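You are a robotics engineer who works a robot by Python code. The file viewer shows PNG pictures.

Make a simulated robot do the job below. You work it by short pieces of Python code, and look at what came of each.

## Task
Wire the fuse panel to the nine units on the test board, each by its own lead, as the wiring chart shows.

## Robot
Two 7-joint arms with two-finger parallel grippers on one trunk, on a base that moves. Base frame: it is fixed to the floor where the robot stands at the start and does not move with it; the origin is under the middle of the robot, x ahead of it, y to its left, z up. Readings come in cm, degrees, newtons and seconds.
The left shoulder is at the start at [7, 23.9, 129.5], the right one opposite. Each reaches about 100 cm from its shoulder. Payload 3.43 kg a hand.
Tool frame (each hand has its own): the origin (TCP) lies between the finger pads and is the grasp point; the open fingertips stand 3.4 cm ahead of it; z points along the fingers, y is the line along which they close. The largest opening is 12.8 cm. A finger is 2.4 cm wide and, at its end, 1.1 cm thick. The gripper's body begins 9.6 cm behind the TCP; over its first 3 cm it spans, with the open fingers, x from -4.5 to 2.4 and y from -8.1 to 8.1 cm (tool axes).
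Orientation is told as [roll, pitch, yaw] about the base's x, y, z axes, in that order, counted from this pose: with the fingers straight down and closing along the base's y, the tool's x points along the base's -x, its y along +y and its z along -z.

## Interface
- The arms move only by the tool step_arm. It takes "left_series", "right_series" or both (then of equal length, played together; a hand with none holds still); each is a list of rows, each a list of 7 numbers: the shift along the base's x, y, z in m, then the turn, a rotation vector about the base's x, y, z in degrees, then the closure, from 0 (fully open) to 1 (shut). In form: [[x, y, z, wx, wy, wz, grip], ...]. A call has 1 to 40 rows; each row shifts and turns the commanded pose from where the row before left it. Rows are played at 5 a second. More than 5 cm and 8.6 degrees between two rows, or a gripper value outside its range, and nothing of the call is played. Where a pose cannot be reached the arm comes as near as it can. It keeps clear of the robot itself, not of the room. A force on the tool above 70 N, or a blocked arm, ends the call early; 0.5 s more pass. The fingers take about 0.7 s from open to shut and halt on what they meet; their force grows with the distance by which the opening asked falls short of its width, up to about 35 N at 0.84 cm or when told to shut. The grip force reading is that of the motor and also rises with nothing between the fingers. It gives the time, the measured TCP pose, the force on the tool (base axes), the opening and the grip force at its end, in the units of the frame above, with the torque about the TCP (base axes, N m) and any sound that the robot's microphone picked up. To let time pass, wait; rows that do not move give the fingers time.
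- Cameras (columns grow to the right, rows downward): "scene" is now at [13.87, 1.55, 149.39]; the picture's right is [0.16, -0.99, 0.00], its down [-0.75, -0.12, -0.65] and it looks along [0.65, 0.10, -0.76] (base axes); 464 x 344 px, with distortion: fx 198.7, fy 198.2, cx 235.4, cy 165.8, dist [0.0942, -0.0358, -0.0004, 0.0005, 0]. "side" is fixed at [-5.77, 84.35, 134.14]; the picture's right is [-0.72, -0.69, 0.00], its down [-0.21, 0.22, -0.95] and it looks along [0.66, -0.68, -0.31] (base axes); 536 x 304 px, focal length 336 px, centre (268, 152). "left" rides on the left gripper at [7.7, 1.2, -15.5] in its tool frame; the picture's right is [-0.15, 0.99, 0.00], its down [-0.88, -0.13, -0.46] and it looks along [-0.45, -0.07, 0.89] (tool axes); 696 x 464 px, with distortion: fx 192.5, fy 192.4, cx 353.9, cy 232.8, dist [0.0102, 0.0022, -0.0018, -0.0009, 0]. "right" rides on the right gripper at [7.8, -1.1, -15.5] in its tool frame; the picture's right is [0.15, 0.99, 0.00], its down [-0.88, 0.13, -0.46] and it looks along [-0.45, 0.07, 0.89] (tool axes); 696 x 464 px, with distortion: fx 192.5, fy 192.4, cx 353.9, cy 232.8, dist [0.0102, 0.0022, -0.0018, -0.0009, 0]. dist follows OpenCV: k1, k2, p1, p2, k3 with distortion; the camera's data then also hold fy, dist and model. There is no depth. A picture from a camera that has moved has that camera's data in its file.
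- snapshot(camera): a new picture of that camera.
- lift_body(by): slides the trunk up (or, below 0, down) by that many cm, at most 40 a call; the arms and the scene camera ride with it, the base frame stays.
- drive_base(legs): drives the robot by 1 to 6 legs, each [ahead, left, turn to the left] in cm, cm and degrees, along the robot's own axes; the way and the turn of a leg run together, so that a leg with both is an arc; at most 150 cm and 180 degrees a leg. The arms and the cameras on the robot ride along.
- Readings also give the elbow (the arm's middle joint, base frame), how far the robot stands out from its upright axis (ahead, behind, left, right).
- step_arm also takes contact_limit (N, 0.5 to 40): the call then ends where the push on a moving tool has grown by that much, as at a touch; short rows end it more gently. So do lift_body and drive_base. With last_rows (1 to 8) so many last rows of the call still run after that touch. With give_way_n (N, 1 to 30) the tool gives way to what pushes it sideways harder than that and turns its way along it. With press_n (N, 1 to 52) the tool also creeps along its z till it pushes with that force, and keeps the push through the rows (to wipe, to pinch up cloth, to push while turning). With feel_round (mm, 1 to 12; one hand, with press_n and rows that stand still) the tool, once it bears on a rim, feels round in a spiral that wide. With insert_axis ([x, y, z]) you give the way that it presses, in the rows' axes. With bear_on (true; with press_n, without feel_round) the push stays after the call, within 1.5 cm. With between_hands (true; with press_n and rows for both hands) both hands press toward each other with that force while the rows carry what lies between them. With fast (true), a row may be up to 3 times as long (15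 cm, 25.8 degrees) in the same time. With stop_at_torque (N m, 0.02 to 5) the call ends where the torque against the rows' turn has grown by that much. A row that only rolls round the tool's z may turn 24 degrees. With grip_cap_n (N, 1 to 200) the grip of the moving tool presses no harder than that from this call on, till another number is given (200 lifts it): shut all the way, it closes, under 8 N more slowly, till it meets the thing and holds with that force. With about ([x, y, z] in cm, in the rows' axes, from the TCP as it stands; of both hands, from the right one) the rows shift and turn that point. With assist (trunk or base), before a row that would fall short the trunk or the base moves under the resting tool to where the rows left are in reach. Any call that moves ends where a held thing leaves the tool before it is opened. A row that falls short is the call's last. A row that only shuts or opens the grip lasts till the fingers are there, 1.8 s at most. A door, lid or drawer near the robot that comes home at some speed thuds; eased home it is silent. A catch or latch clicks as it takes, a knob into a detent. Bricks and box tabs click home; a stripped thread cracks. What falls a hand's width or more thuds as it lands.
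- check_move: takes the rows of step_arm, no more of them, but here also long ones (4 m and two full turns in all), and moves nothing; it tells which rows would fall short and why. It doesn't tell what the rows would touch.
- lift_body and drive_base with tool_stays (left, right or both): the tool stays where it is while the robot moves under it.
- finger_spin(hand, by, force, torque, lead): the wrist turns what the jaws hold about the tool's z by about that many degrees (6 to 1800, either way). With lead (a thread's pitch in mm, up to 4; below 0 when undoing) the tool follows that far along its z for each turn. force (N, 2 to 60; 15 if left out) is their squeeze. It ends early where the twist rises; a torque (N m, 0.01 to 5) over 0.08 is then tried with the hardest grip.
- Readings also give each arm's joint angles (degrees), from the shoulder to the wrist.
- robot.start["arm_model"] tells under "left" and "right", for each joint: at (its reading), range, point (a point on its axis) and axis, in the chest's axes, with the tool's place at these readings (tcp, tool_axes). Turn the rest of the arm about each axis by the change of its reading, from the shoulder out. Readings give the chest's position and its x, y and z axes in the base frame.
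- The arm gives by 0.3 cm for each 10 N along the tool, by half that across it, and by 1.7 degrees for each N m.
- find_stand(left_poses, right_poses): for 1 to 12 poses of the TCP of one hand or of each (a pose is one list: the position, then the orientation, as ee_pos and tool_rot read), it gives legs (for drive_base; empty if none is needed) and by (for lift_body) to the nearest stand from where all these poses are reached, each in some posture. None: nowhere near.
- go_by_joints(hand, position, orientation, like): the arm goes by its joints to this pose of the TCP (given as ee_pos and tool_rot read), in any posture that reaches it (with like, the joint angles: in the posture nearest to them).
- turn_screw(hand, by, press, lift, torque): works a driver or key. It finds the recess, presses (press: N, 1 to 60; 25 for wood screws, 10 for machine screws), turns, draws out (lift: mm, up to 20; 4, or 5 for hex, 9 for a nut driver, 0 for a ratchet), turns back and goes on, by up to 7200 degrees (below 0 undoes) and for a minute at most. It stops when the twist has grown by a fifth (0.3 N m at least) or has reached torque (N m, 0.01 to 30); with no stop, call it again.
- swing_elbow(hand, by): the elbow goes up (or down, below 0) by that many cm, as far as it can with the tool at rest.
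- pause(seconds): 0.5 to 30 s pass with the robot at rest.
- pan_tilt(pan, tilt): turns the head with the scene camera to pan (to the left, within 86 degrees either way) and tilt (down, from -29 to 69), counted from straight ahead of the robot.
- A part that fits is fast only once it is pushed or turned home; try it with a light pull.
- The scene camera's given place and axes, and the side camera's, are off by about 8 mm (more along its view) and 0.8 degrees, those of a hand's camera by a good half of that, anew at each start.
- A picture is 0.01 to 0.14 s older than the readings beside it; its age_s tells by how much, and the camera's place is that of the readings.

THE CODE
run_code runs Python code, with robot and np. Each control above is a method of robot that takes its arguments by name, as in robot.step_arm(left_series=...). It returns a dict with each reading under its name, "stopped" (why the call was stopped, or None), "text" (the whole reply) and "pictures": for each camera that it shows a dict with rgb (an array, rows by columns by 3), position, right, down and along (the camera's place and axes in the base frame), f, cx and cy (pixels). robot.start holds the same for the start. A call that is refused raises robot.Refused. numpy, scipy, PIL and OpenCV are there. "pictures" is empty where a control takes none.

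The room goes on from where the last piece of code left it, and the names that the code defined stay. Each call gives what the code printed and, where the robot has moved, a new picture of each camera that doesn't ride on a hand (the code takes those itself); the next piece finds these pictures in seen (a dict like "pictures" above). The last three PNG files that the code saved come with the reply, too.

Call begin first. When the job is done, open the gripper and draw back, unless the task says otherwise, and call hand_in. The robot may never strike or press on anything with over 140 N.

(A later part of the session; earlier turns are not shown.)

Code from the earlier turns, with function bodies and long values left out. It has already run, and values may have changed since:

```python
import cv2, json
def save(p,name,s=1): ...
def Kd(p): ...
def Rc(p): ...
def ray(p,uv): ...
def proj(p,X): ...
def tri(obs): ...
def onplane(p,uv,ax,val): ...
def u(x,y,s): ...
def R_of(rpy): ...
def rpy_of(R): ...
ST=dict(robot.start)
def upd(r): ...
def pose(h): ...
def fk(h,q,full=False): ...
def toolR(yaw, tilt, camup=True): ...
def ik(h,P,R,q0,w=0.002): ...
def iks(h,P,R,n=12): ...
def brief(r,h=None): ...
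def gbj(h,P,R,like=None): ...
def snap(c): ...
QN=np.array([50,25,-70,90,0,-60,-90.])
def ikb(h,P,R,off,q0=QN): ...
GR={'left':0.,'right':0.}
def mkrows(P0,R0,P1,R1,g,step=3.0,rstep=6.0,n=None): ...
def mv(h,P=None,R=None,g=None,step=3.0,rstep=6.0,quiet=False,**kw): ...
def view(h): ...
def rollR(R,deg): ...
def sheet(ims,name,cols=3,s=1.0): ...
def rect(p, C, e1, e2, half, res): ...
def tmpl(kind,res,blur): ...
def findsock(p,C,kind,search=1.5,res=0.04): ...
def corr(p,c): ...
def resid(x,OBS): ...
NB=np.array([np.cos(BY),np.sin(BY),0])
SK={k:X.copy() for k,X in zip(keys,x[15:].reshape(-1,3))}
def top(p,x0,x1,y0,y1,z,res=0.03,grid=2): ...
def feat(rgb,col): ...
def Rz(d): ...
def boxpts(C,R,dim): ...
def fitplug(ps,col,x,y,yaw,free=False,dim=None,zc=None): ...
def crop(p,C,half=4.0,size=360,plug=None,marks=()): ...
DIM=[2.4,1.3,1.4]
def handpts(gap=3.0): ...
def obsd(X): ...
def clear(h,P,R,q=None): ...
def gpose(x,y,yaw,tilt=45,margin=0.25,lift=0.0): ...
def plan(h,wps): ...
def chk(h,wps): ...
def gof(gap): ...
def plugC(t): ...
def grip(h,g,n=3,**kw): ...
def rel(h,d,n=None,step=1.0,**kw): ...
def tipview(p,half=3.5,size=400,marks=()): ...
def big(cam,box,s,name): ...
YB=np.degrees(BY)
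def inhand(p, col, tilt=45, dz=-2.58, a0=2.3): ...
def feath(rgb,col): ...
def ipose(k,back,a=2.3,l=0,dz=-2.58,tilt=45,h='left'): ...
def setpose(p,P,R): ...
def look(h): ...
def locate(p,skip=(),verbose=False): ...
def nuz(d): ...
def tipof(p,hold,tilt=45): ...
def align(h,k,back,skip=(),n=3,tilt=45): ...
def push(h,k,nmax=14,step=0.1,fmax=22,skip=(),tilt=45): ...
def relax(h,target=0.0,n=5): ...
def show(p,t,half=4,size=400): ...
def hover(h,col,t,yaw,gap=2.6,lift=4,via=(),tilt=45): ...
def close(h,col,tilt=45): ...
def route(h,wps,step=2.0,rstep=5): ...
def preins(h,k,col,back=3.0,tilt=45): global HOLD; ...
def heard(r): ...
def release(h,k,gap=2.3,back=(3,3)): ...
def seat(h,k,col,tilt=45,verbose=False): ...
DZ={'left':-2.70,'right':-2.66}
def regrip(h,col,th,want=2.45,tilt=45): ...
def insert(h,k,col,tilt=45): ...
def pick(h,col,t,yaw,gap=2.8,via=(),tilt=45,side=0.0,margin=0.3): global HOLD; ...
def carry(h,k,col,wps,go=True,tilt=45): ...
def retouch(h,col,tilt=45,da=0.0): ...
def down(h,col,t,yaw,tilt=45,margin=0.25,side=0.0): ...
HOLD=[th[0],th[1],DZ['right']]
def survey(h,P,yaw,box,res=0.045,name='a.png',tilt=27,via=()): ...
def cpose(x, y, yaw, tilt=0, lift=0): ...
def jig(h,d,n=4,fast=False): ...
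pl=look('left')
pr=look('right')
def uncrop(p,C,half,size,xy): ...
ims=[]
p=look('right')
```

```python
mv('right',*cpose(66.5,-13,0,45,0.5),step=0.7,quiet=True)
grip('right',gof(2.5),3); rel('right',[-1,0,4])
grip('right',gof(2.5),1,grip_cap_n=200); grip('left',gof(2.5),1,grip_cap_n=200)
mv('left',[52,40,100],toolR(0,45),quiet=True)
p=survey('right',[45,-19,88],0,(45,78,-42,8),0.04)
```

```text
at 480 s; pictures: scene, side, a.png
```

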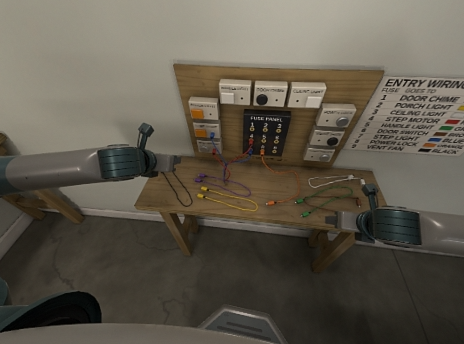

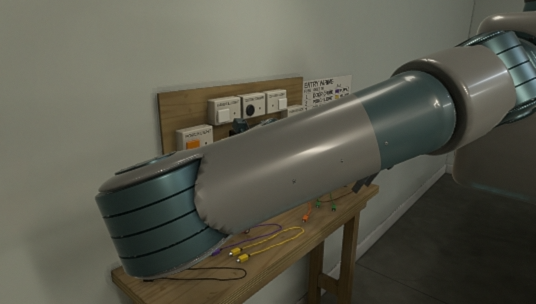

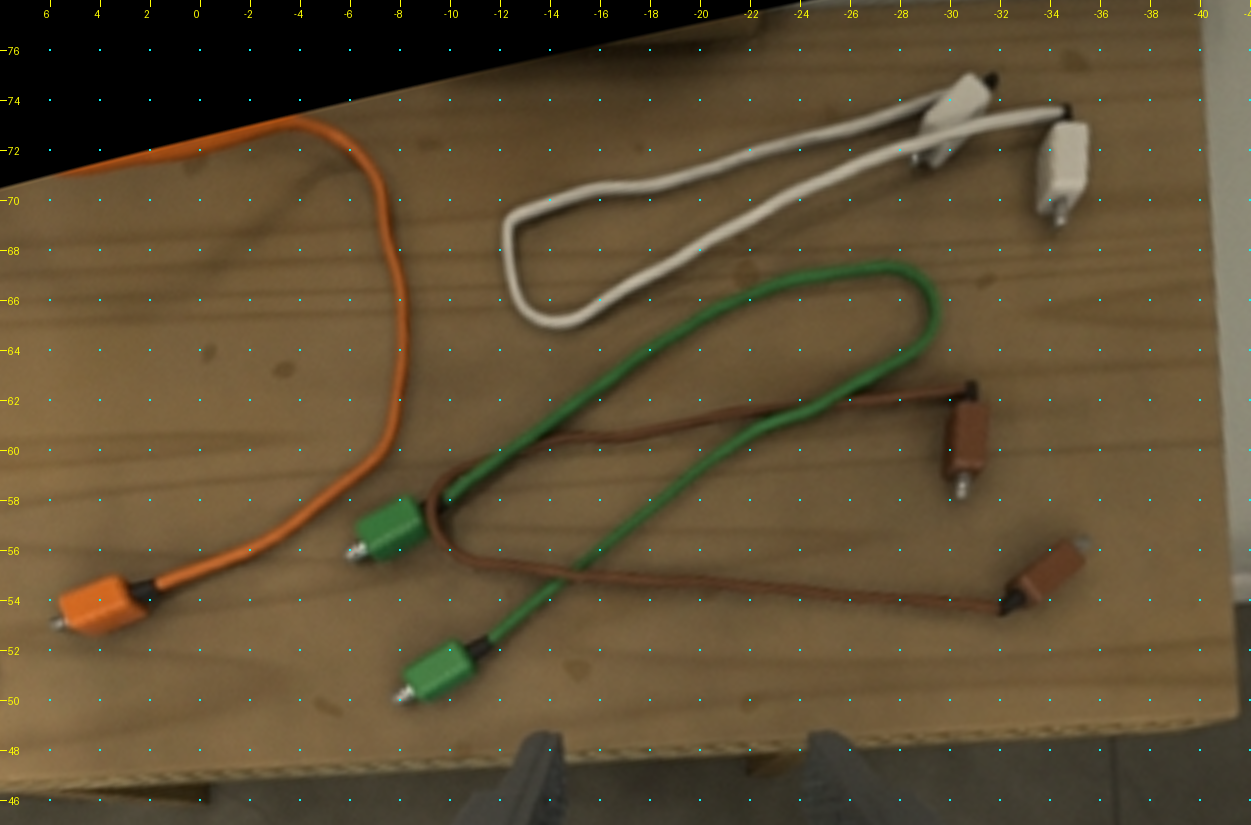

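```python
for dy in(12,18):
    off=np.array([0,dy,0.])
    for h,(P,R) in[('right',gpose(65.56,51.5,40)),('right',([54,28,90],toolR(10,45))),('left',gpose(62.84,54.1,45)),('left',([54,58,95],toolR(0,45)))]:
        q,e=ik(h,np.array(P)-off,R,QN); print(dy,h,np.round(P),q.round(),round(e,1),(fk(h,q,True)[2][3]+off).round(),clear(h,np.array(P),R))
route('right',[([52,-14,98],toolR(0,45))],step=3)
p=survey('left',[50,48,88],0,(45,76,24,62),0.04)
```

```text
12 right [64. 50. 81.] [  55.  -14.  -88.   54.   24.  -43. -133.] 0.0 [ 38.   9. 106.] {'fing': 5.8, 'body': 5.7, 'tab': 6.9}
12 right [54 28 90] [  50.   10.  -84.  110.    8.  -93. -102.] 0.0 [ 37.  -8. 102.] {'fing': 11.9, 'body': 18.1, 'tab': 15.6}
12 left [61. 52. 81.] [ 40.  36. -66.  98.   6. -94. -80.] 0.0 [ 28.  67. 102.] {'fing': 8.3, 'body': 8.8, 'tab': 6.9}
12 left [54 58 95] [  49.   72.  -75.  128.   22.  -59. -106.] 0.0 [ 17.  84. 120.] {'fing': 16.0, 'body': 22.3, 'tab': 20.6}
18 right [64. 50. 81.] [  57.   -4.  -91.   66.   24.  -45. -129.] 0.0 [ 39.   9. 106.] {'fing': 5.8, 'body': 5.7, 'tab': 6.9}
18 right [54 28 90] [  50.   19.  -84.  116.    8.  -91. -102.] 0.0 [ 36.  -8. 103.] {'fing': 11.9, 'body': 18.1, 'tab': 15.6}
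18 left [61. 52. 81.] [ 40.  29. -67.  97.   4. -99. -80.] 0.0 [ 30.  68. 101.] {'fing': 8.3, 'body': 8.8, 'tab': 6.9}
18 left [54 58 95] [  50.   64.  -75.  131.   19.  -69. -104.] 0.0 [ 21.  87. 116.] {'fing': 16.0, 'body': 22.3, 'tab': 20.6}
at 483 s; pictures: scene, side, a.png
```

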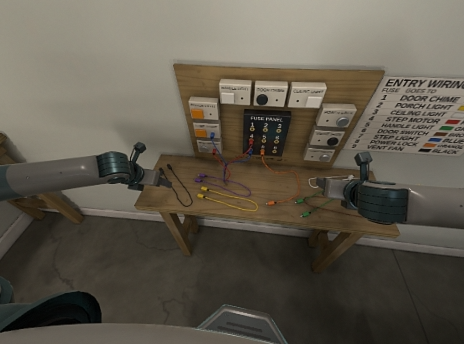

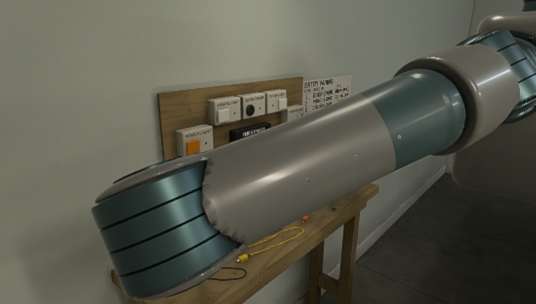

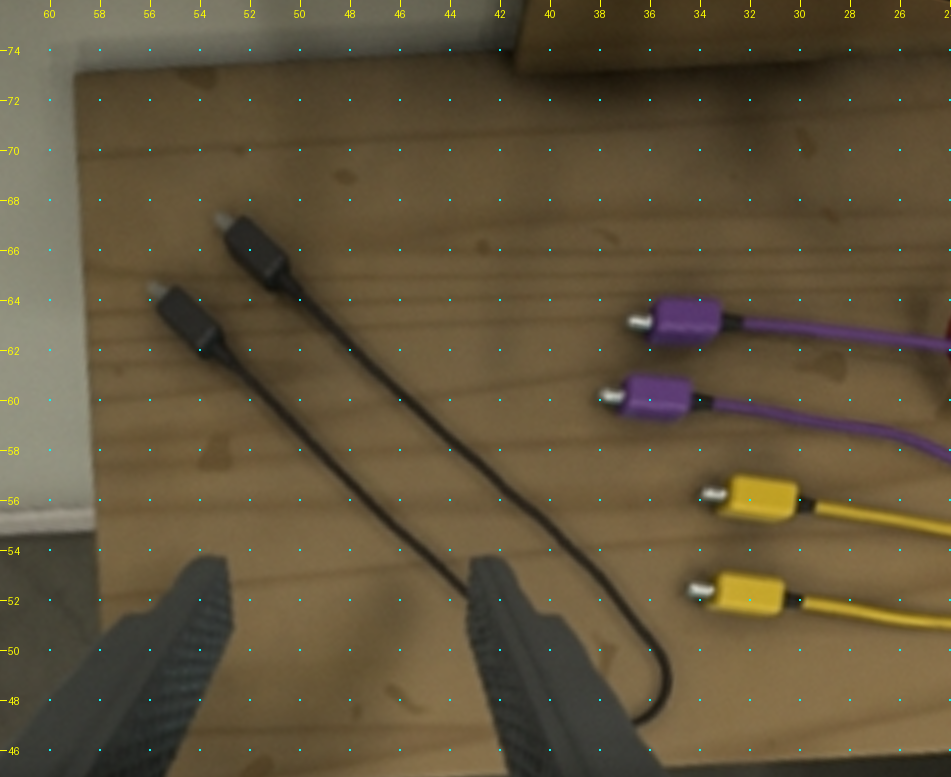

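```python
r=upd(robot.pan_tilt(pan=65,tilt=35)); p=snap('scene'); save(p,'a.png',2)
r=upd(robot.pan_tilt(pan=0,tilt=42))
```

```text
at 486 s; pictures: scene, side, a.png
```

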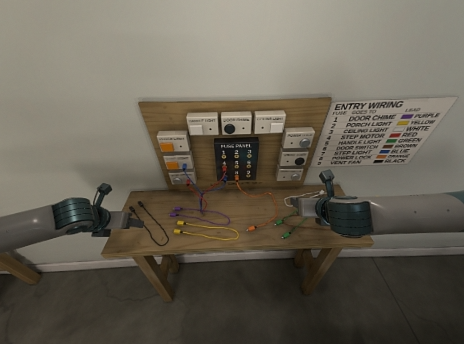

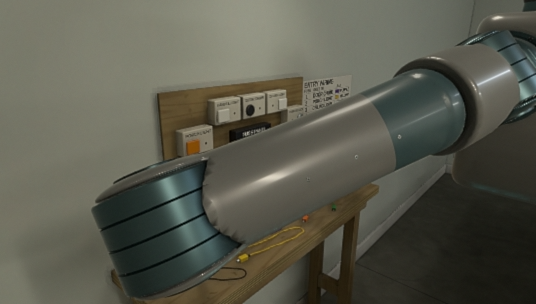

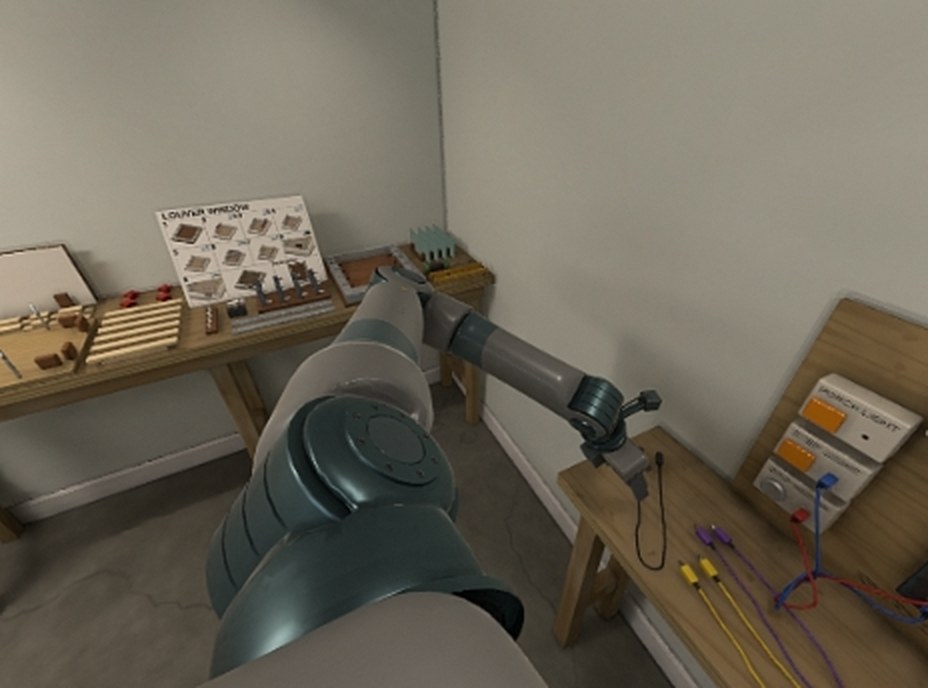

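```python
print(onplane(p,u(250,335,2),2,90),onplane(p,u(492,280,2),2,90))
route('left',[([52,55,103],toolR(0,45))],step=3)
r=upd(robot.drive_base(legs=[[0,14,0]])); brief(r); print(r['robot x, y, heading'])
t=np.array([65.6,51.55,43.])
plan('right',[([52,30,94],toolR(15,45)),gpose(t[0],t[1],38,lift=4)])
ims=pick('right','black',t,38,2.4,via=[([52,30,94],toolR(15,45))])
sheet(ims,'a.png',3)
```

```text
[ -9.28 120.02  90.  ] [ 62.57 120.87  90.  ]
left pos [51.98, 69.14, 103.12] rot [0.4, 44.7, -179.6] F [-0.4, 1.0, 0.0] gap 6.99 gf 0.1 q [  55.   88.  -71.  129.   40.  -49. -119.] elb [8.61, 88.48, 127.39]
right pos [52.11, 0.22, 97.97] rot [0.2, 44.6, -179.7] F [0.4, 0.8, 0.5] gap 7.01 gf 0.0 q [  73.   51. -100.  138.   20.  -84.  -86.] elb [31.8, -32.97, 120.5]
[-3.02, 22.04, 0.0]
   [52 30 94] [  69.   12. -100.  117.   20.  -90.  -86.] err 0.0 {'fing': 13.6, 'body': 19.6, 'tab': 19.6, 'arm': 20.8}
   [63.8 50.1 85.3] [  68.  -10. -104.   65.   31.  -44. -114.] err 0.0 {'fing': 5.9, 'body': 6.0, 'tab': 10.9, 'arm': 11.5}
{'fing': 5.8, 'body': 5.9, 'tab': 10.7, 'arm': 11.9} [  68.  -10. -104.   66.   30.  -45. -113.]
plug [65.63 51.86 44.37]
touch 0.01 [-0.1, -0.5, 1.0] True
gap 1.29 gf 35.3 F [-0.5, -0.1, 2.4] z 81.5 inhand [  0.76   1.6  -13.98]
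gap 1.27 gf 35.3 F [0.8, -0.4, -0.3] z 81.48 inhand [  0.73   1.63 -12.79]
at 507 s; pictures: scene, side, a.png
```

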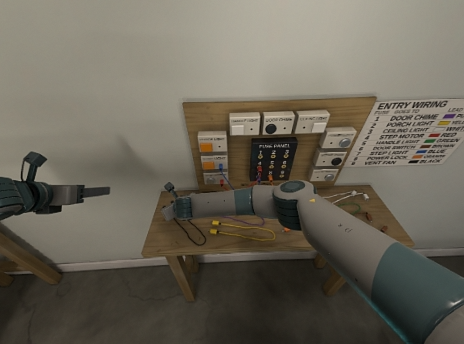

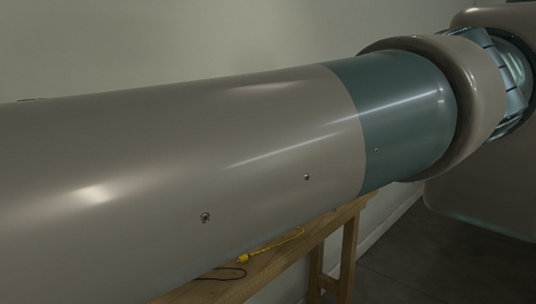

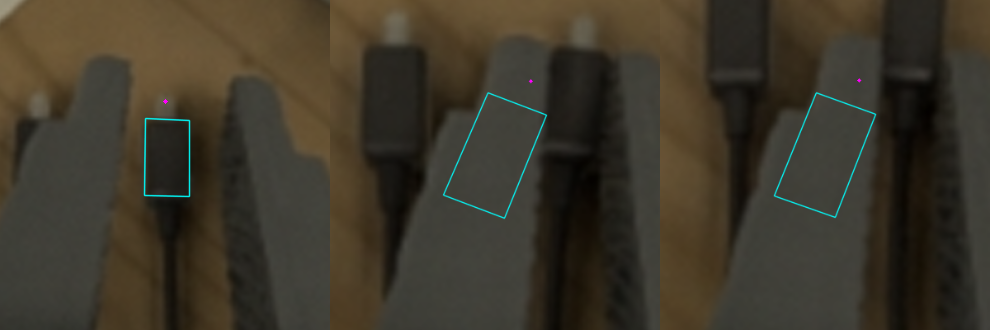

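```python
def feath(rgb,col):
    f=rgb.astype(np.float32)+4; r,g,b=f[...,0],f[...,1],f[...,2]; s=r+g+b
    if col=='blue': return np.clip(((b-r)/s-0.0)/0.25,0,1)
    if col=='purple': return np.clip(((b-g)/s-0.0)/0.17,0,1)
    if col=='green': return np.clip(((g-r)/s-0.02)/0.22,0,1)
    if col in('black','white'):
        ref=np.median(np.r_[s[36:48,8:13].ravel(),s[36:48,40:45].ravel()]); v=s/ref
        return np.clip((0.98-v)/0.4,0,1) if col=='black' else np.clip((v-1.15)/0.9,0,1)*np.clip(((b-r)/s+0.19)/0.08,0,1)
    return feat(rgb,col)
p=look('right'); th,(C,R,_,_)=inhand(p,'black',a0=3.6); print(th); ims=[crop(p,C,3.5,400,(C,R))]
if 3.2<th[0]<4.3 and abs(th[1])<0.2:
    th,im=regrip('right','black',th,2.45); ims.append(im)
sheet(ims,'a.png',2)
```

```text
[ 2.17 -0.13  8.65]
at 507 s; pictures: a.png
```

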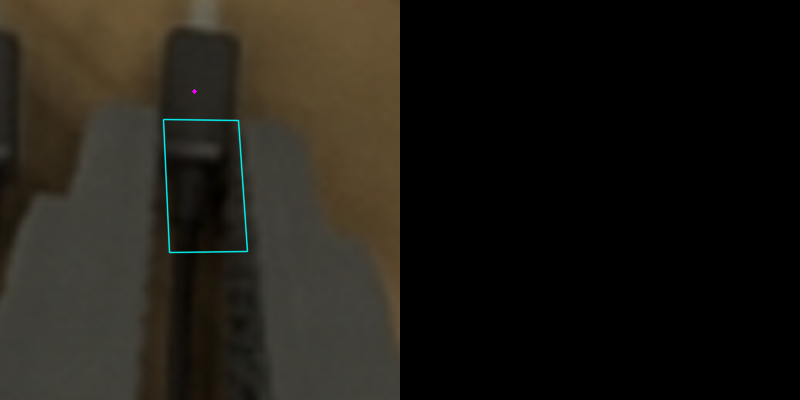

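```python
inhand0=inhand
def inhand(p,col,tilt=45,dz=-2.58,a0=2.3):
    if col not in('black','white'): return inhand0(p,col,tilt,dz,a0)
    Rg=toolR(0,tilt); aa=np.arange(2.6,6.2,0.03); prof=0
    for l in(-0.45,0.45):
        X=p['P']+(p['R']@Rg.T@np.c_[aa,np.full_like(aa,l),np.full_like(aa,dz+0.7)].T).T; uv=proj(p,X).astype(np.float32)
        prof=prof+cv2.remap(p['rgb'].astype(np.float32),uv[None,:,0],uv[None,:,1],cv2.INTER_LINEAR)[0]/2
    v=prof[:,0]+prof[:,1]-prof[:,2] if col=='black' else -prof[:,2]
    g=np.convolve(v,np.r_[np.ones(7),-np.ones(7)],'same'); g[:8]=g[-8:]=0
    a=aa[np.argmax(g)]-DIM[0]/2+0.12
    C=Rg.T@np.array([a,0,dz]); return np.array([a,0,0]),(p['P']+p['R']@C,p['R']@Rg.T,C,Rg.T)
th,(C,R,_,_)=inhand(p,'black'); print(th); ims=[crop(p,C,3.5,400,(C,R))]
if 3.5<th[0]<4.3:
    th,im=regrip('right','black',th,2.42); ims.append(im)
sheet(ims,'a.png',2)
```

```text
[4.01 0.   0.  ]
gap 1.29 gf 34.9 F [-0.2, 0.3, 3.7] z 81.38 inhand [2.36 0.   0.  ]
at 511 s; pictures: scene, side, a.png
```

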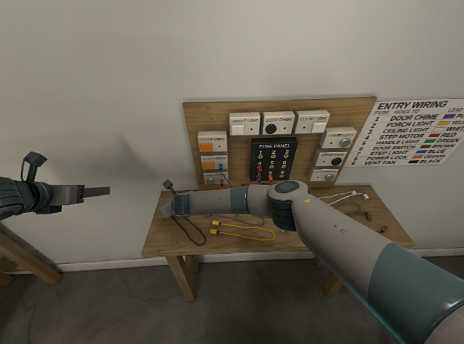

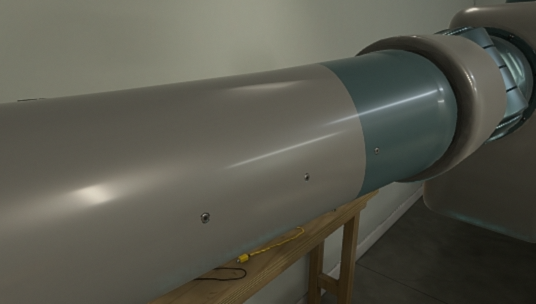

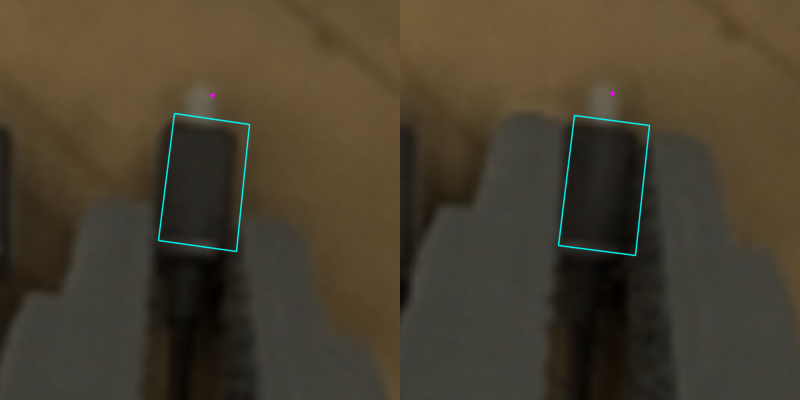

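```python
rel('right',[0,0,0.08],n=1)
th,im=regrip('right','black',th,2.58); ims=[im]
HK={'right':[th[0],0.07,DZ['right']]}
if 2.42<th[0]<2.8:
    rel('right',[0,0,2])
    route('right',[([57,40,88],toolR(25,45)),([52,24,90],toolR(3,45))],step=1.5)
    GR['left']=gof(2.5); route('left',[([55,58,94],toolR(15,45))],step=3)
    p=look('left'); ims.append(cv2.resize(top(p,46,74,32,60,78.7,0.05),(400,400)))
sheet(ims,'a.png',2)
```

```text
gap 1.27 gf 34.6 F [-0.3, -0.1, 1.9] z 81.26 inhand [2.69 0.   0.  ]
at 522 s; pictures: scene, side, a.png
```

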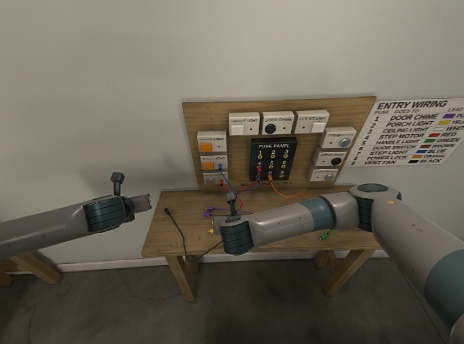

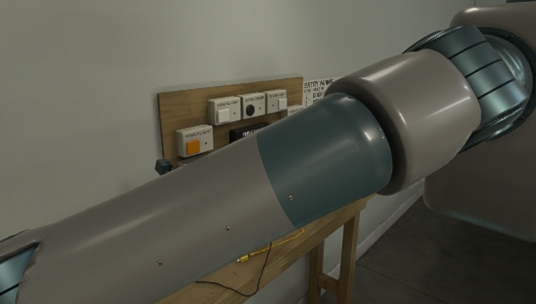

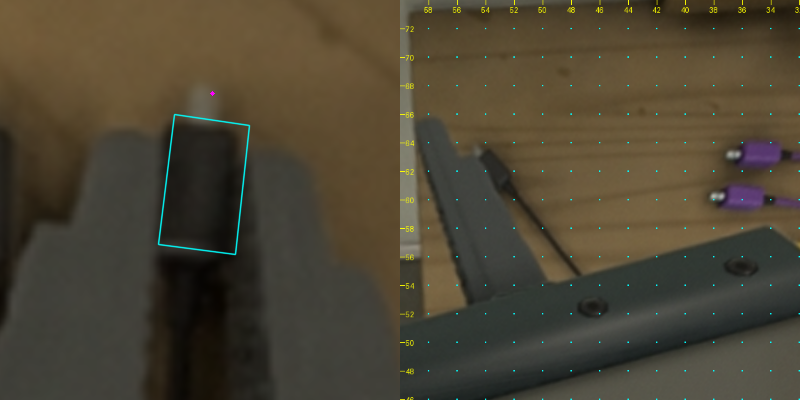

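```python
def pick(h,col,t,yaw,gap=2.8,via=(),tilt=45,side=0.0,margin=None):
    global HOLD
    want=2.45 if h=='left' else 2.58
    p,t=hover(h,col,t,yaw,gap,via=via,tilt=tilt); ims=[show(p,t,5,330)]
    if margin is None: margin=0.35
    t=down(h,col,t,yaw,tilt,margin,side)
    th,im=close(h,col,tilt); ims.append(cv2.resize(im,(330,330)))
    for i in range(2):
        if abs(ST[h+'_finger_gap']-1.3)<0.12 and abs(th[1])<0.25 and 1.6<th[0]<3.5 and not(want-0.12<th[0]<want+0.2):
            th,im=regrip(h,col,th,want-0.05,tilt); ims.append(cv2.resize(im,(330,330)))
    HOLD=[th[0],th[1] if col not in('black','white') else (0.07 if h=='right' else 0),DZ[h]]; HK[h]=HOLD
    return ims
ims=pick('left','black',np.array([62.4,53.5,38.]),32,2.6)
sheet(ims,'a.png',4)
```

```text
{'fing': 9.1, 'body': 10.5, 'tab': 10.8, 'arm': 16.8} [ 46.  42. -74. 109.  10. -92. -83.]
plug [62.23 53.42 36.64]
touch 0.04 [-0.2, 0.6, -0.2] True
gap 1.3 gf 35.2 F [0.2, 0.4, 1.0] z 81.35 inhand [2.6 0.  0. ]
at 531 s; pictures: scene, side, a.png
```

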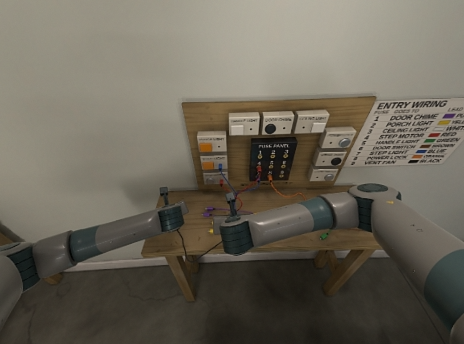

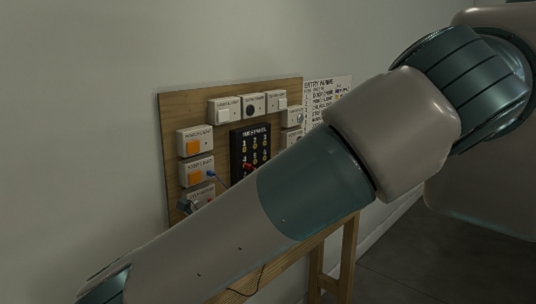

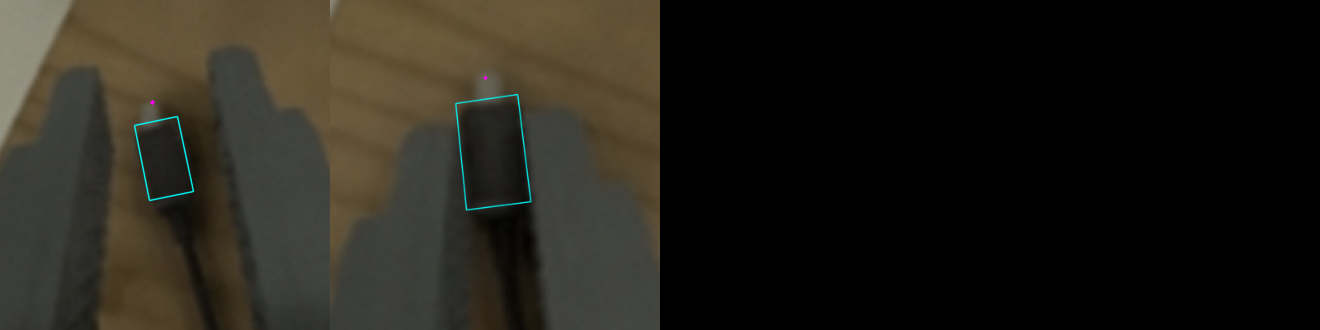

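```python
def mv2(PL_,RL,PR_,RR,step=2.0,rstep=5):
    a0,b0=pose('left'),pose('right')
    n=max(len(mkrows(*a0,PL_,RL,0,step,rstep)),len(mkrows(*b0,PR_,RR,0,step,rstep)))
    r=upd(robot.step_arm(left_series=mkrows(*a0,PL_,RL,GR['left'],n=n),right_series=mkrows(*b0,PR_,RR,GR['right'],n=n))); brief(r); return r
rel('left',[0,0,2])
RI=toolR(YB,45)
mv2([56,52,103],RI,[56,23,103],RI)
r=upd(robot.drive_base(legs=[[0,-14,0]])); print(r['robot x, y, heading'],r['stopped'])
mv2([56,17,103],RI,[57,-11.5,102],RI)
big('scene',(130,90,380,260),4,'a.png');
```

```text
left pos [56.08, 51.95, 103.06] rot [-0.2, 45.1, -177.1] F [0.0, -0.2, -0.3] gap 1.3 gf 35.1 q [  58.   60.  -70.  135.   30.  -82. -105.] elb [24.63, 81.84, 117.87]
right pos [56.04, 22.83, 103.0] rot [-0.2, 45.1, -177.2] F [-0.8, 0.0, -0.3] gap 1.26 gf 35.1 q [  74.   17.  -90.  123.   30. -102.  -85.] elb [44.18, -11.32, 118.23]
[-2.54, 8.55, 0.2] None
left pos [55.98, 16.86, 102.97] rot [-0.3, 45.2, -177.2] F [-0.5, 0.0, -0.4] gap 1.3 gf 35.2 q [  62.   27.  -76.  129.   23. -108.  -95.] elb [39.29, 49.18, 111.73]
right pos [56.96, -11.64, 102.0] rot [0.0, 45.1, -177.1] F [0.3, -0.1, -0.3] gap 1.26 gf 35.4 q [ 74.  48. -90. 133.  28. -83. -95.] elb [33.47, -45.24, 120.71]
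at 541 s; pictures: scene, side, a.png
```

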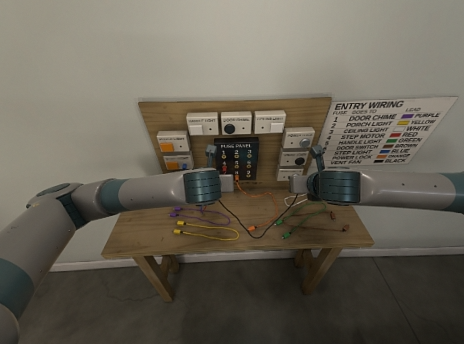

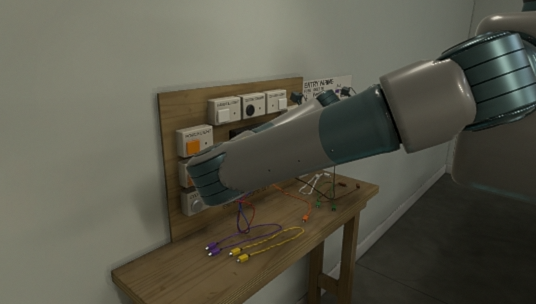

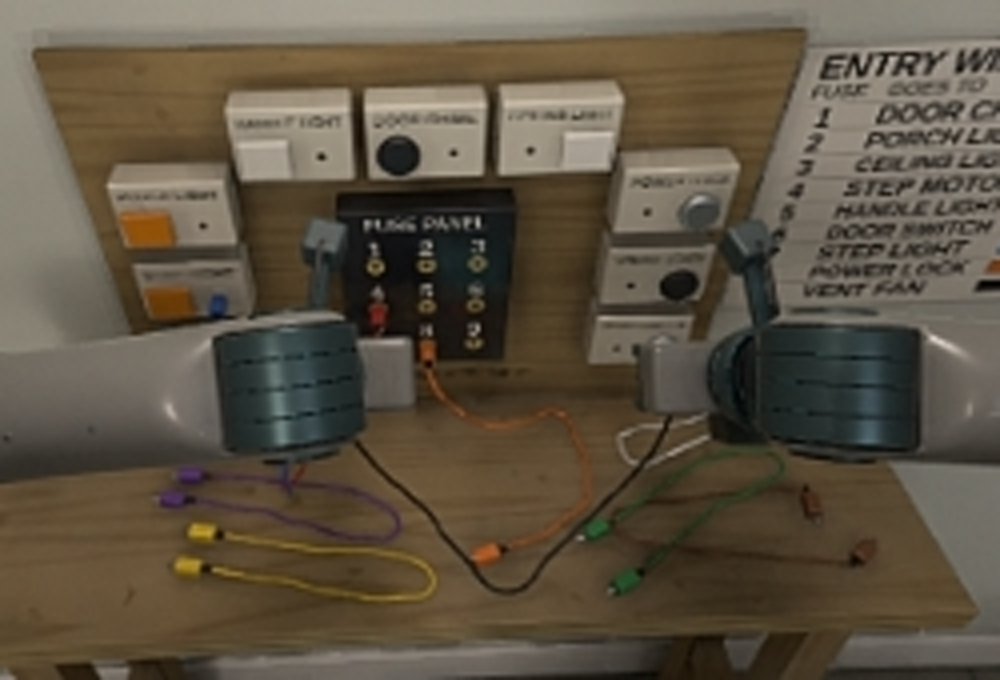

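```python
HOLD=HK['right']
p,th,im=preins('right','vent','black'); ims=[cv2.resize(im,(330,330))]
ok,i2=insert('right','vent','black'); ims+=i2; print(ok)
if ok: ims.append(release('right','vent'))
sheet(ims,'a.png',4)
```

```text
inhand [2.69 0.   0.  ] gap 1.26 F [-1.2, -0.1, 0.2] [  74.   45.  -89.  119.   31.  -74. -101.]
locate ['1', '2', '3', '5', '6', '9', 'power', 'vent'] [ 0.03 -0.03  0.06 -0.01  0.02  0.06] rms px 0.16
tip [-2.94  0.14  0.08] rot [ 0.   -0.06 -0.34]
tip [-0.41  0.09  0.01] rot [-0.01 -0.12 -0.36]
tip [-0.32  0.03 -0.04] rot [-0.02 -0.11 -0.37]
touch tip [ 0.3  -0.05 -0.05] [ 0.85  0.86 -0.8 ] []
4 F [-11.95  -0.13   1.1 ] tip [ 0.51 -0.05 -0.04] []
5 F [-9.15 -0.55  0.3 ] tip [ 0.83 -0.04 -0.05] ['heard: snap']
end tip [ 0.89 -0.05 -0.02] F [-17.28  -0.7    0.14] snap True inhand [4.88 0.   0.  ]
pull [ 2.67  1.26 -1.03] tip [ 0.91 -0.04 -0.04]
True
at 568 s; pictures: scene, side, a.png
```

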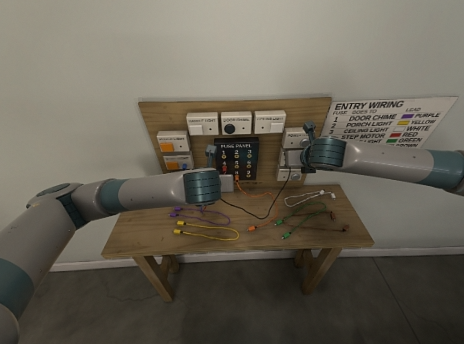

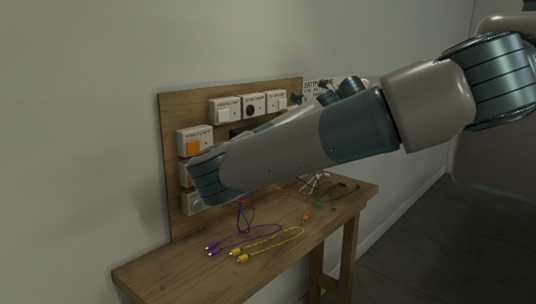

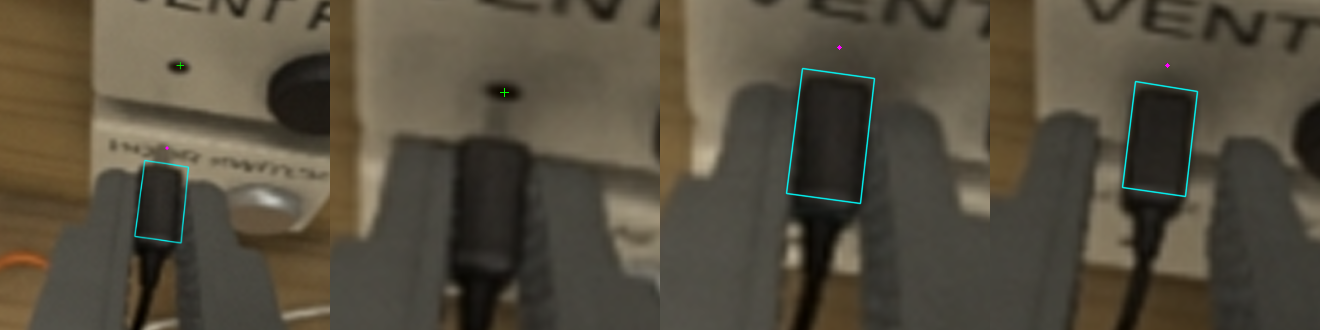

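```python
route('right',[([57,-14,107],RI),([54,-28,103],toolR(0,45))],step=3)
HOLD=HK['left']
route('left',[([58,5,96],RI)])
p,th,im=preins('left','9','black'); ims=[crop(p,SK['9']-NB*4,8,330,marks=[SK['9']])]
ok,i2=insert('left','9','black'); ims+=i2; print(ok)
if ok: ims.append(release('left','9'))
sheet(ims,'a.png',4)
```

```text
inhand [2.81 0.   0.  ] gap 1.3 F [-0.6, 0.0, -0.3] [ 60.  10. -82.  99.  15. -92. -95.]
locate ['1', '2', '3', '5', '6', '9', 'doorsw'] [ 0.06  0.1   0.13 -0.02 -0.06 -0.13] rms px 0.13
tip [-2.98  0.05  0.17] rot [0.25 0.31 0.05]
tip [-0.34  0.06 -0.02] rot [0.25 0.28 0.01]
tip [-0.38 -0.07  0.03] rot [0.28 0.31 0.05]
tip [-0.37 -0.03  0.  ] rot [0.25 0.3  0.03]
touch tip [ 0.13  0.01 -0.04] [-1.48  0.38  0.9 ] []
4 F [-11.16   1.89   1.23] tip [ 0.37  0.01 -0.05] []
6 F [-9.09  0.26  0.44] tip [ 0.77  0.01 -0.05] ['heard: snap']
end tip [ 0.8   0.01 -0.06] F [-18.78   1.81   0.72] snap True inhand [3.14 0.   0.  ]
pull [ 1.98 -1.95 -0.1 ] tip [ 0.8   0.01 -0.05]
True
at 600 s; pictures: scene, side, a.png
```

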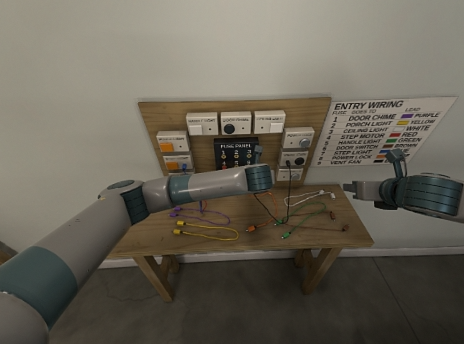

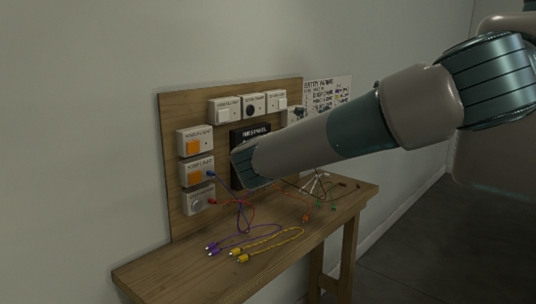

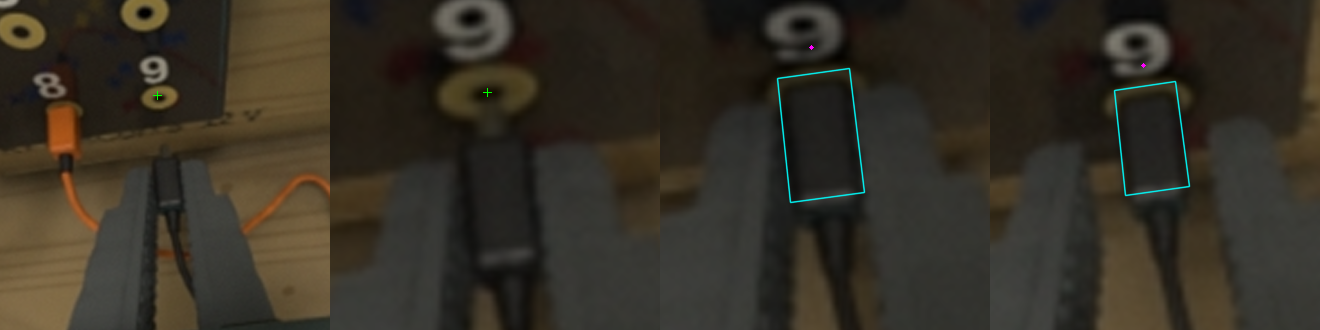

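```python
route('left',[([56,6,101],RI),([54,42,103],toolR(0,45))],step=3)
p=survey('right',[45,-17,88],0,(45,78,-42,12),0.042)
big('scene',(150,100,380,260),4,'b.png');
```

```text
at 607 s; pictures: scene, side, a.png, b.png
```

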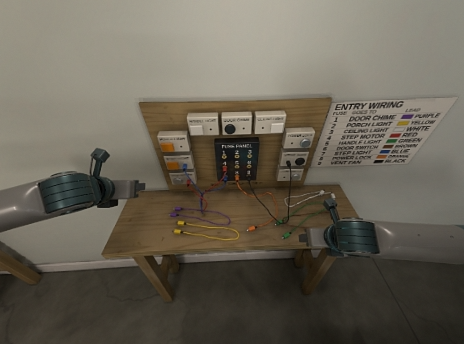

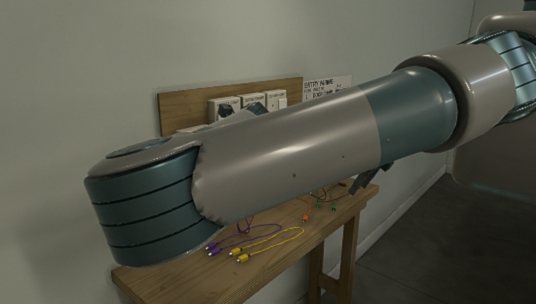

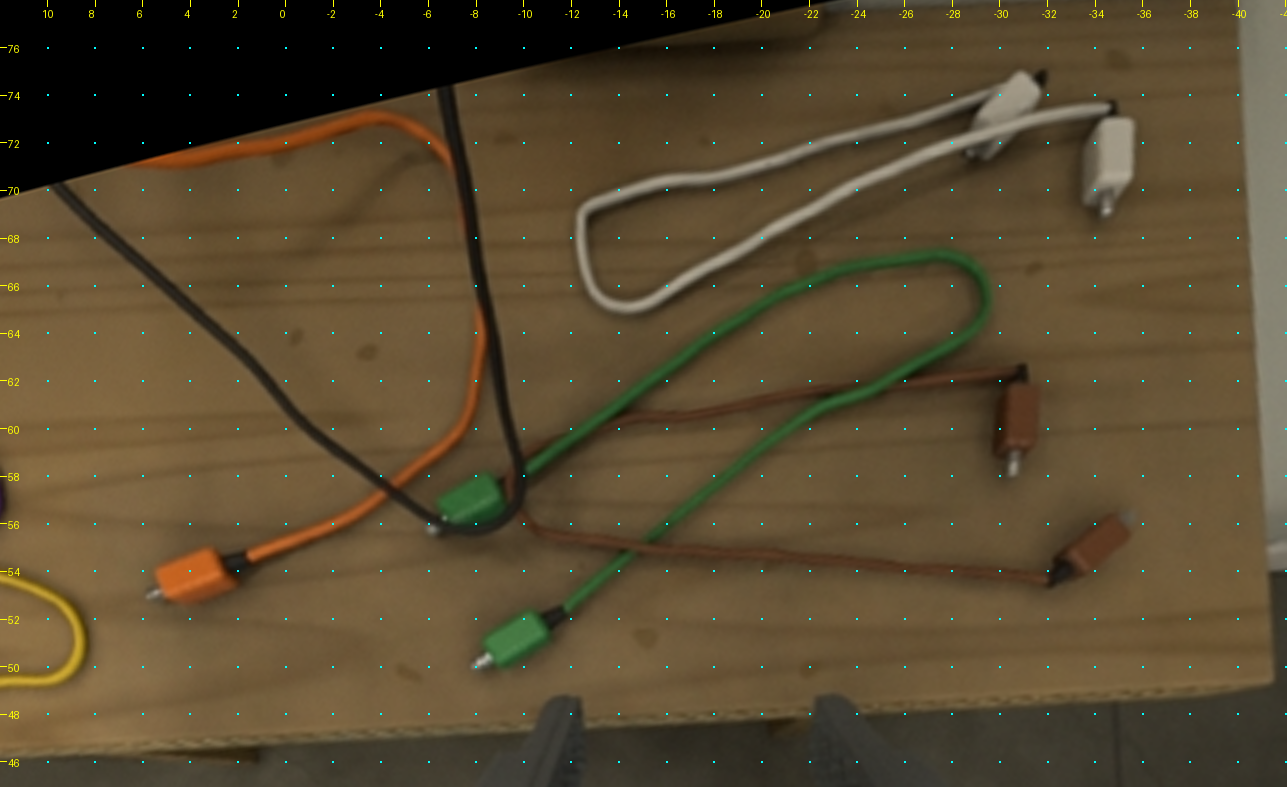

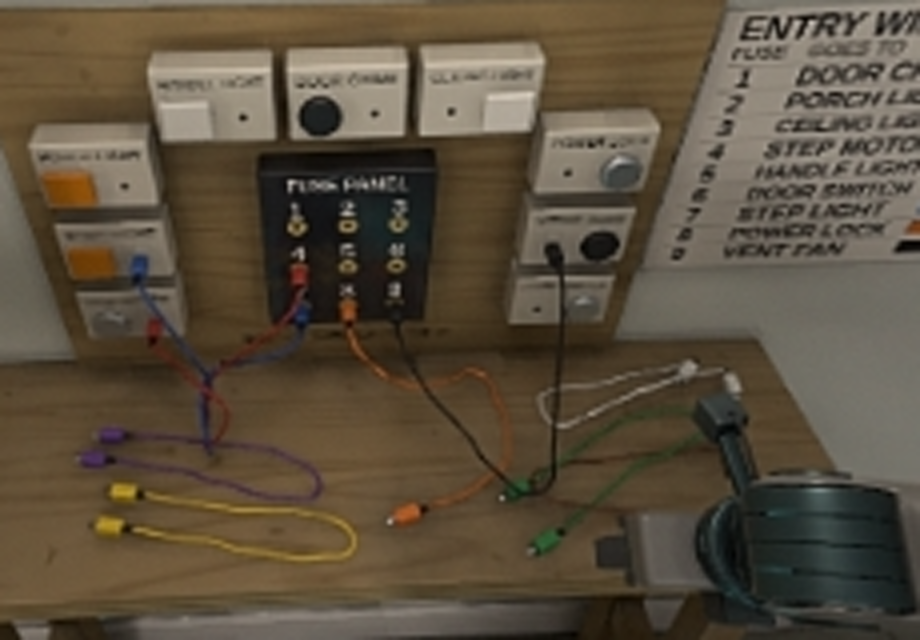

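```python
t=fitplug([p],'brown',54.9,-33.6,-52); print(t)
plan('right',[gpose(t[0],t[1],-45,lift=4)])
ims=pick('right','brown',t,-45,2.6)
sheet(ims,'a.png',4)
```

```text
[ 54.88 -33.55 -54.05]
   [ 53.3 -31.9  85.3] [ 52.  54. -88. 116.  15. -94. -64.] err 0.0 {'fing': 18.0, 'body': 17.0, 'tab': 10.9, 'arm': 17.6}
{'fing': 18.4, 'body': 17.0, 'tab': 10.9, 'arm': 17.9} [ 53.  54. -89. 117.  16. -93. -64.]
plug [ 54.82 -33.4  -51.84]
touch 0.02 [0.9, 0.0, 1.2] True
gap 1.28 gf 35.0 F [0.1, -0.5, 0.4] z 81.38 inhand [ 2.44  0.04 -2.42]
gap 1.31 gf 34.9 F [1.4, 0.9, -0.3] z 81.39 inhand [ 2.52  0.05 -2.26]
at 620 s; pictures: scene, side, a.png
```

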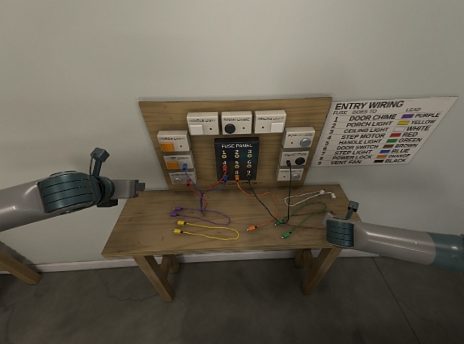

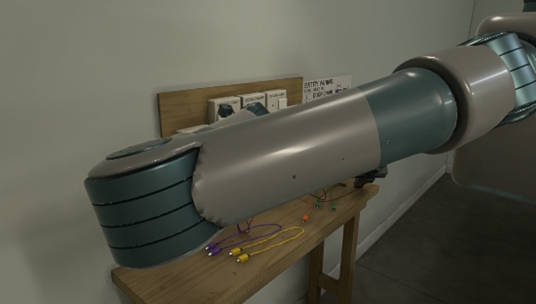

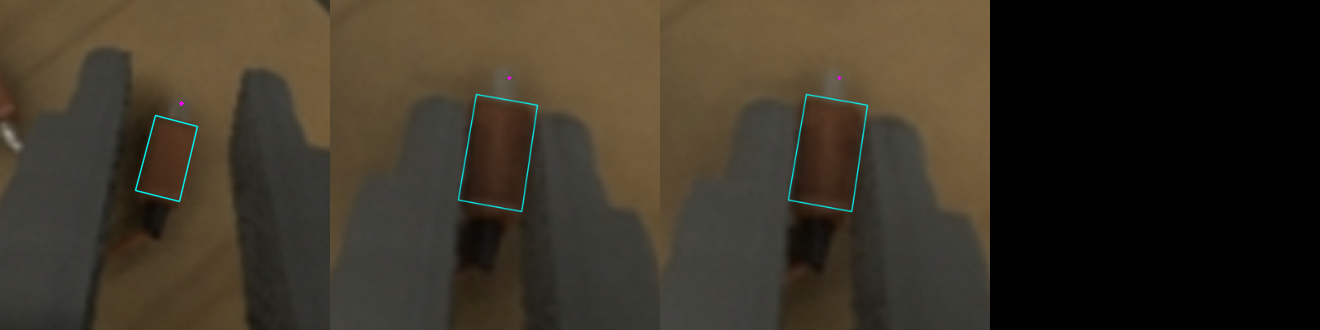

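```python
ok,ims=carry('right','6','brown',[([53,-28,92],toolR(-25,45)),([52,-18,100],toolR(0,45)),([52,-6,102],RI),([54,6,99],RI)],go=False)
big('scene',(150,100,380,260),4,'b.png'); 
mv('left',[50,30,92],toolR(-55,55),quiet=True); pl=look('left'); sheet([ims[0],crop(pl,[60,-10,80],20,600)],'a.png',2)
```

```text
inhand [ 2.61  0.05 -1.42] gap 1.3 F [-0.1, 0.3, 0.5] [ 70.  24. -88. 112.  26. -86. -95.]
at 634 s; pictures: scene, side, b.png, a.png
```

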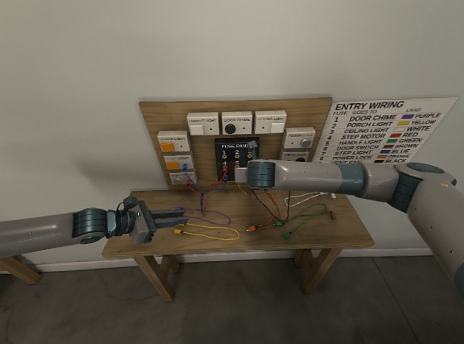

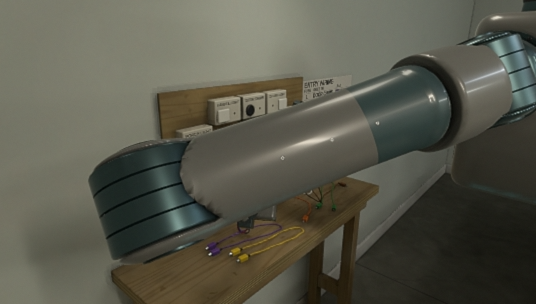

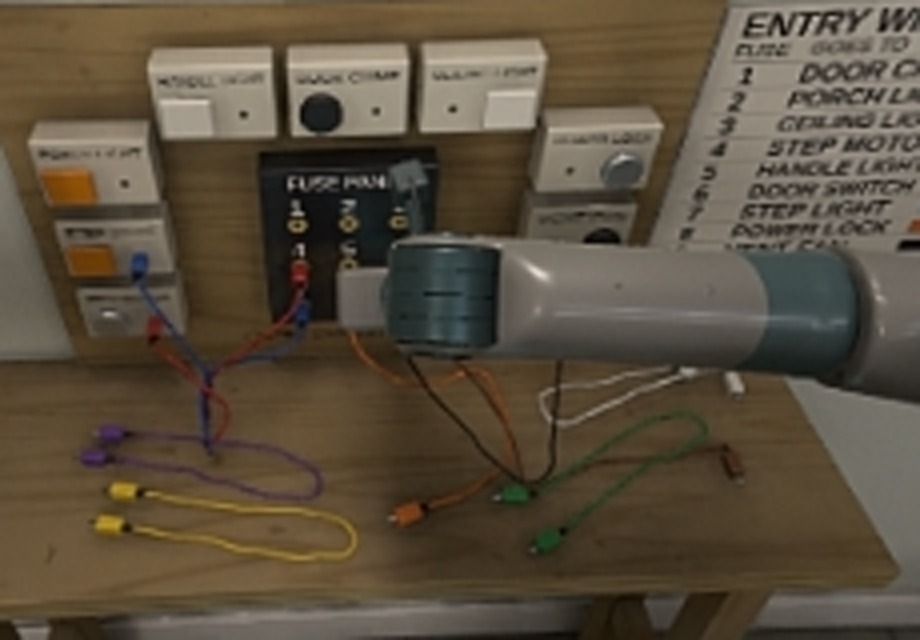

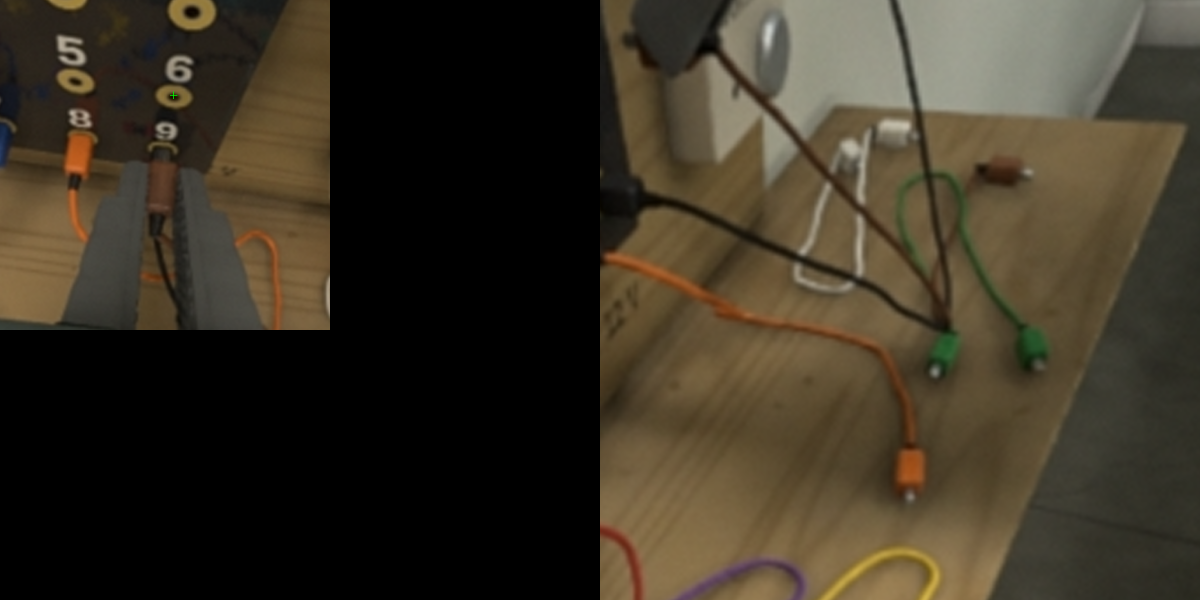

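```python
HOLD=[2.57,0.05,DZ['right']]
ok,ims=insert('right','6','brown'); print(ok)
if ok:
    ims.append(release('right','6'))
    p=survey('right',[46,-12,86],0,(45,72,-36,8),0.035,'b.png',via=[([54,2,101],RI)])
sheet(ims,'a.png',4)
```

```text
locate ['1', '2', '3', '5', '6', 'power', 'doorsw'] [ 0.05  0.12 -0.11 -0.04 -0.02  0.04] rms px 0.1
tip [-3.07 -0.01 -0.06] rot [ 0.15  0.31 -0.05]
tip [-0.35  0.04  0.03] rot [ 0.17  0.29 -0.06]
touch tip [ 0.23 -0.03 -0.03] [-0.97 -1.25 -1.7 ] []
4 F [-11.96  -1.24   0.55] tip [ 0.5  -0.03 -0.04] []
5 F [-8.97 -1.39  0.18] tip [ 0.81 -0.03 -0.04] ['heard: snap']
end tip [ 0.89 -0.04 -0.04] F [-16.23  -1.2    0.59] snap True inhand [2.8  0.05 0.08]
pull [2.34 1.14 0.11] tip [ 0.9  -0.04 -0.04]
True
at 665 s; pictures: scene, side, b.png, a.png
```

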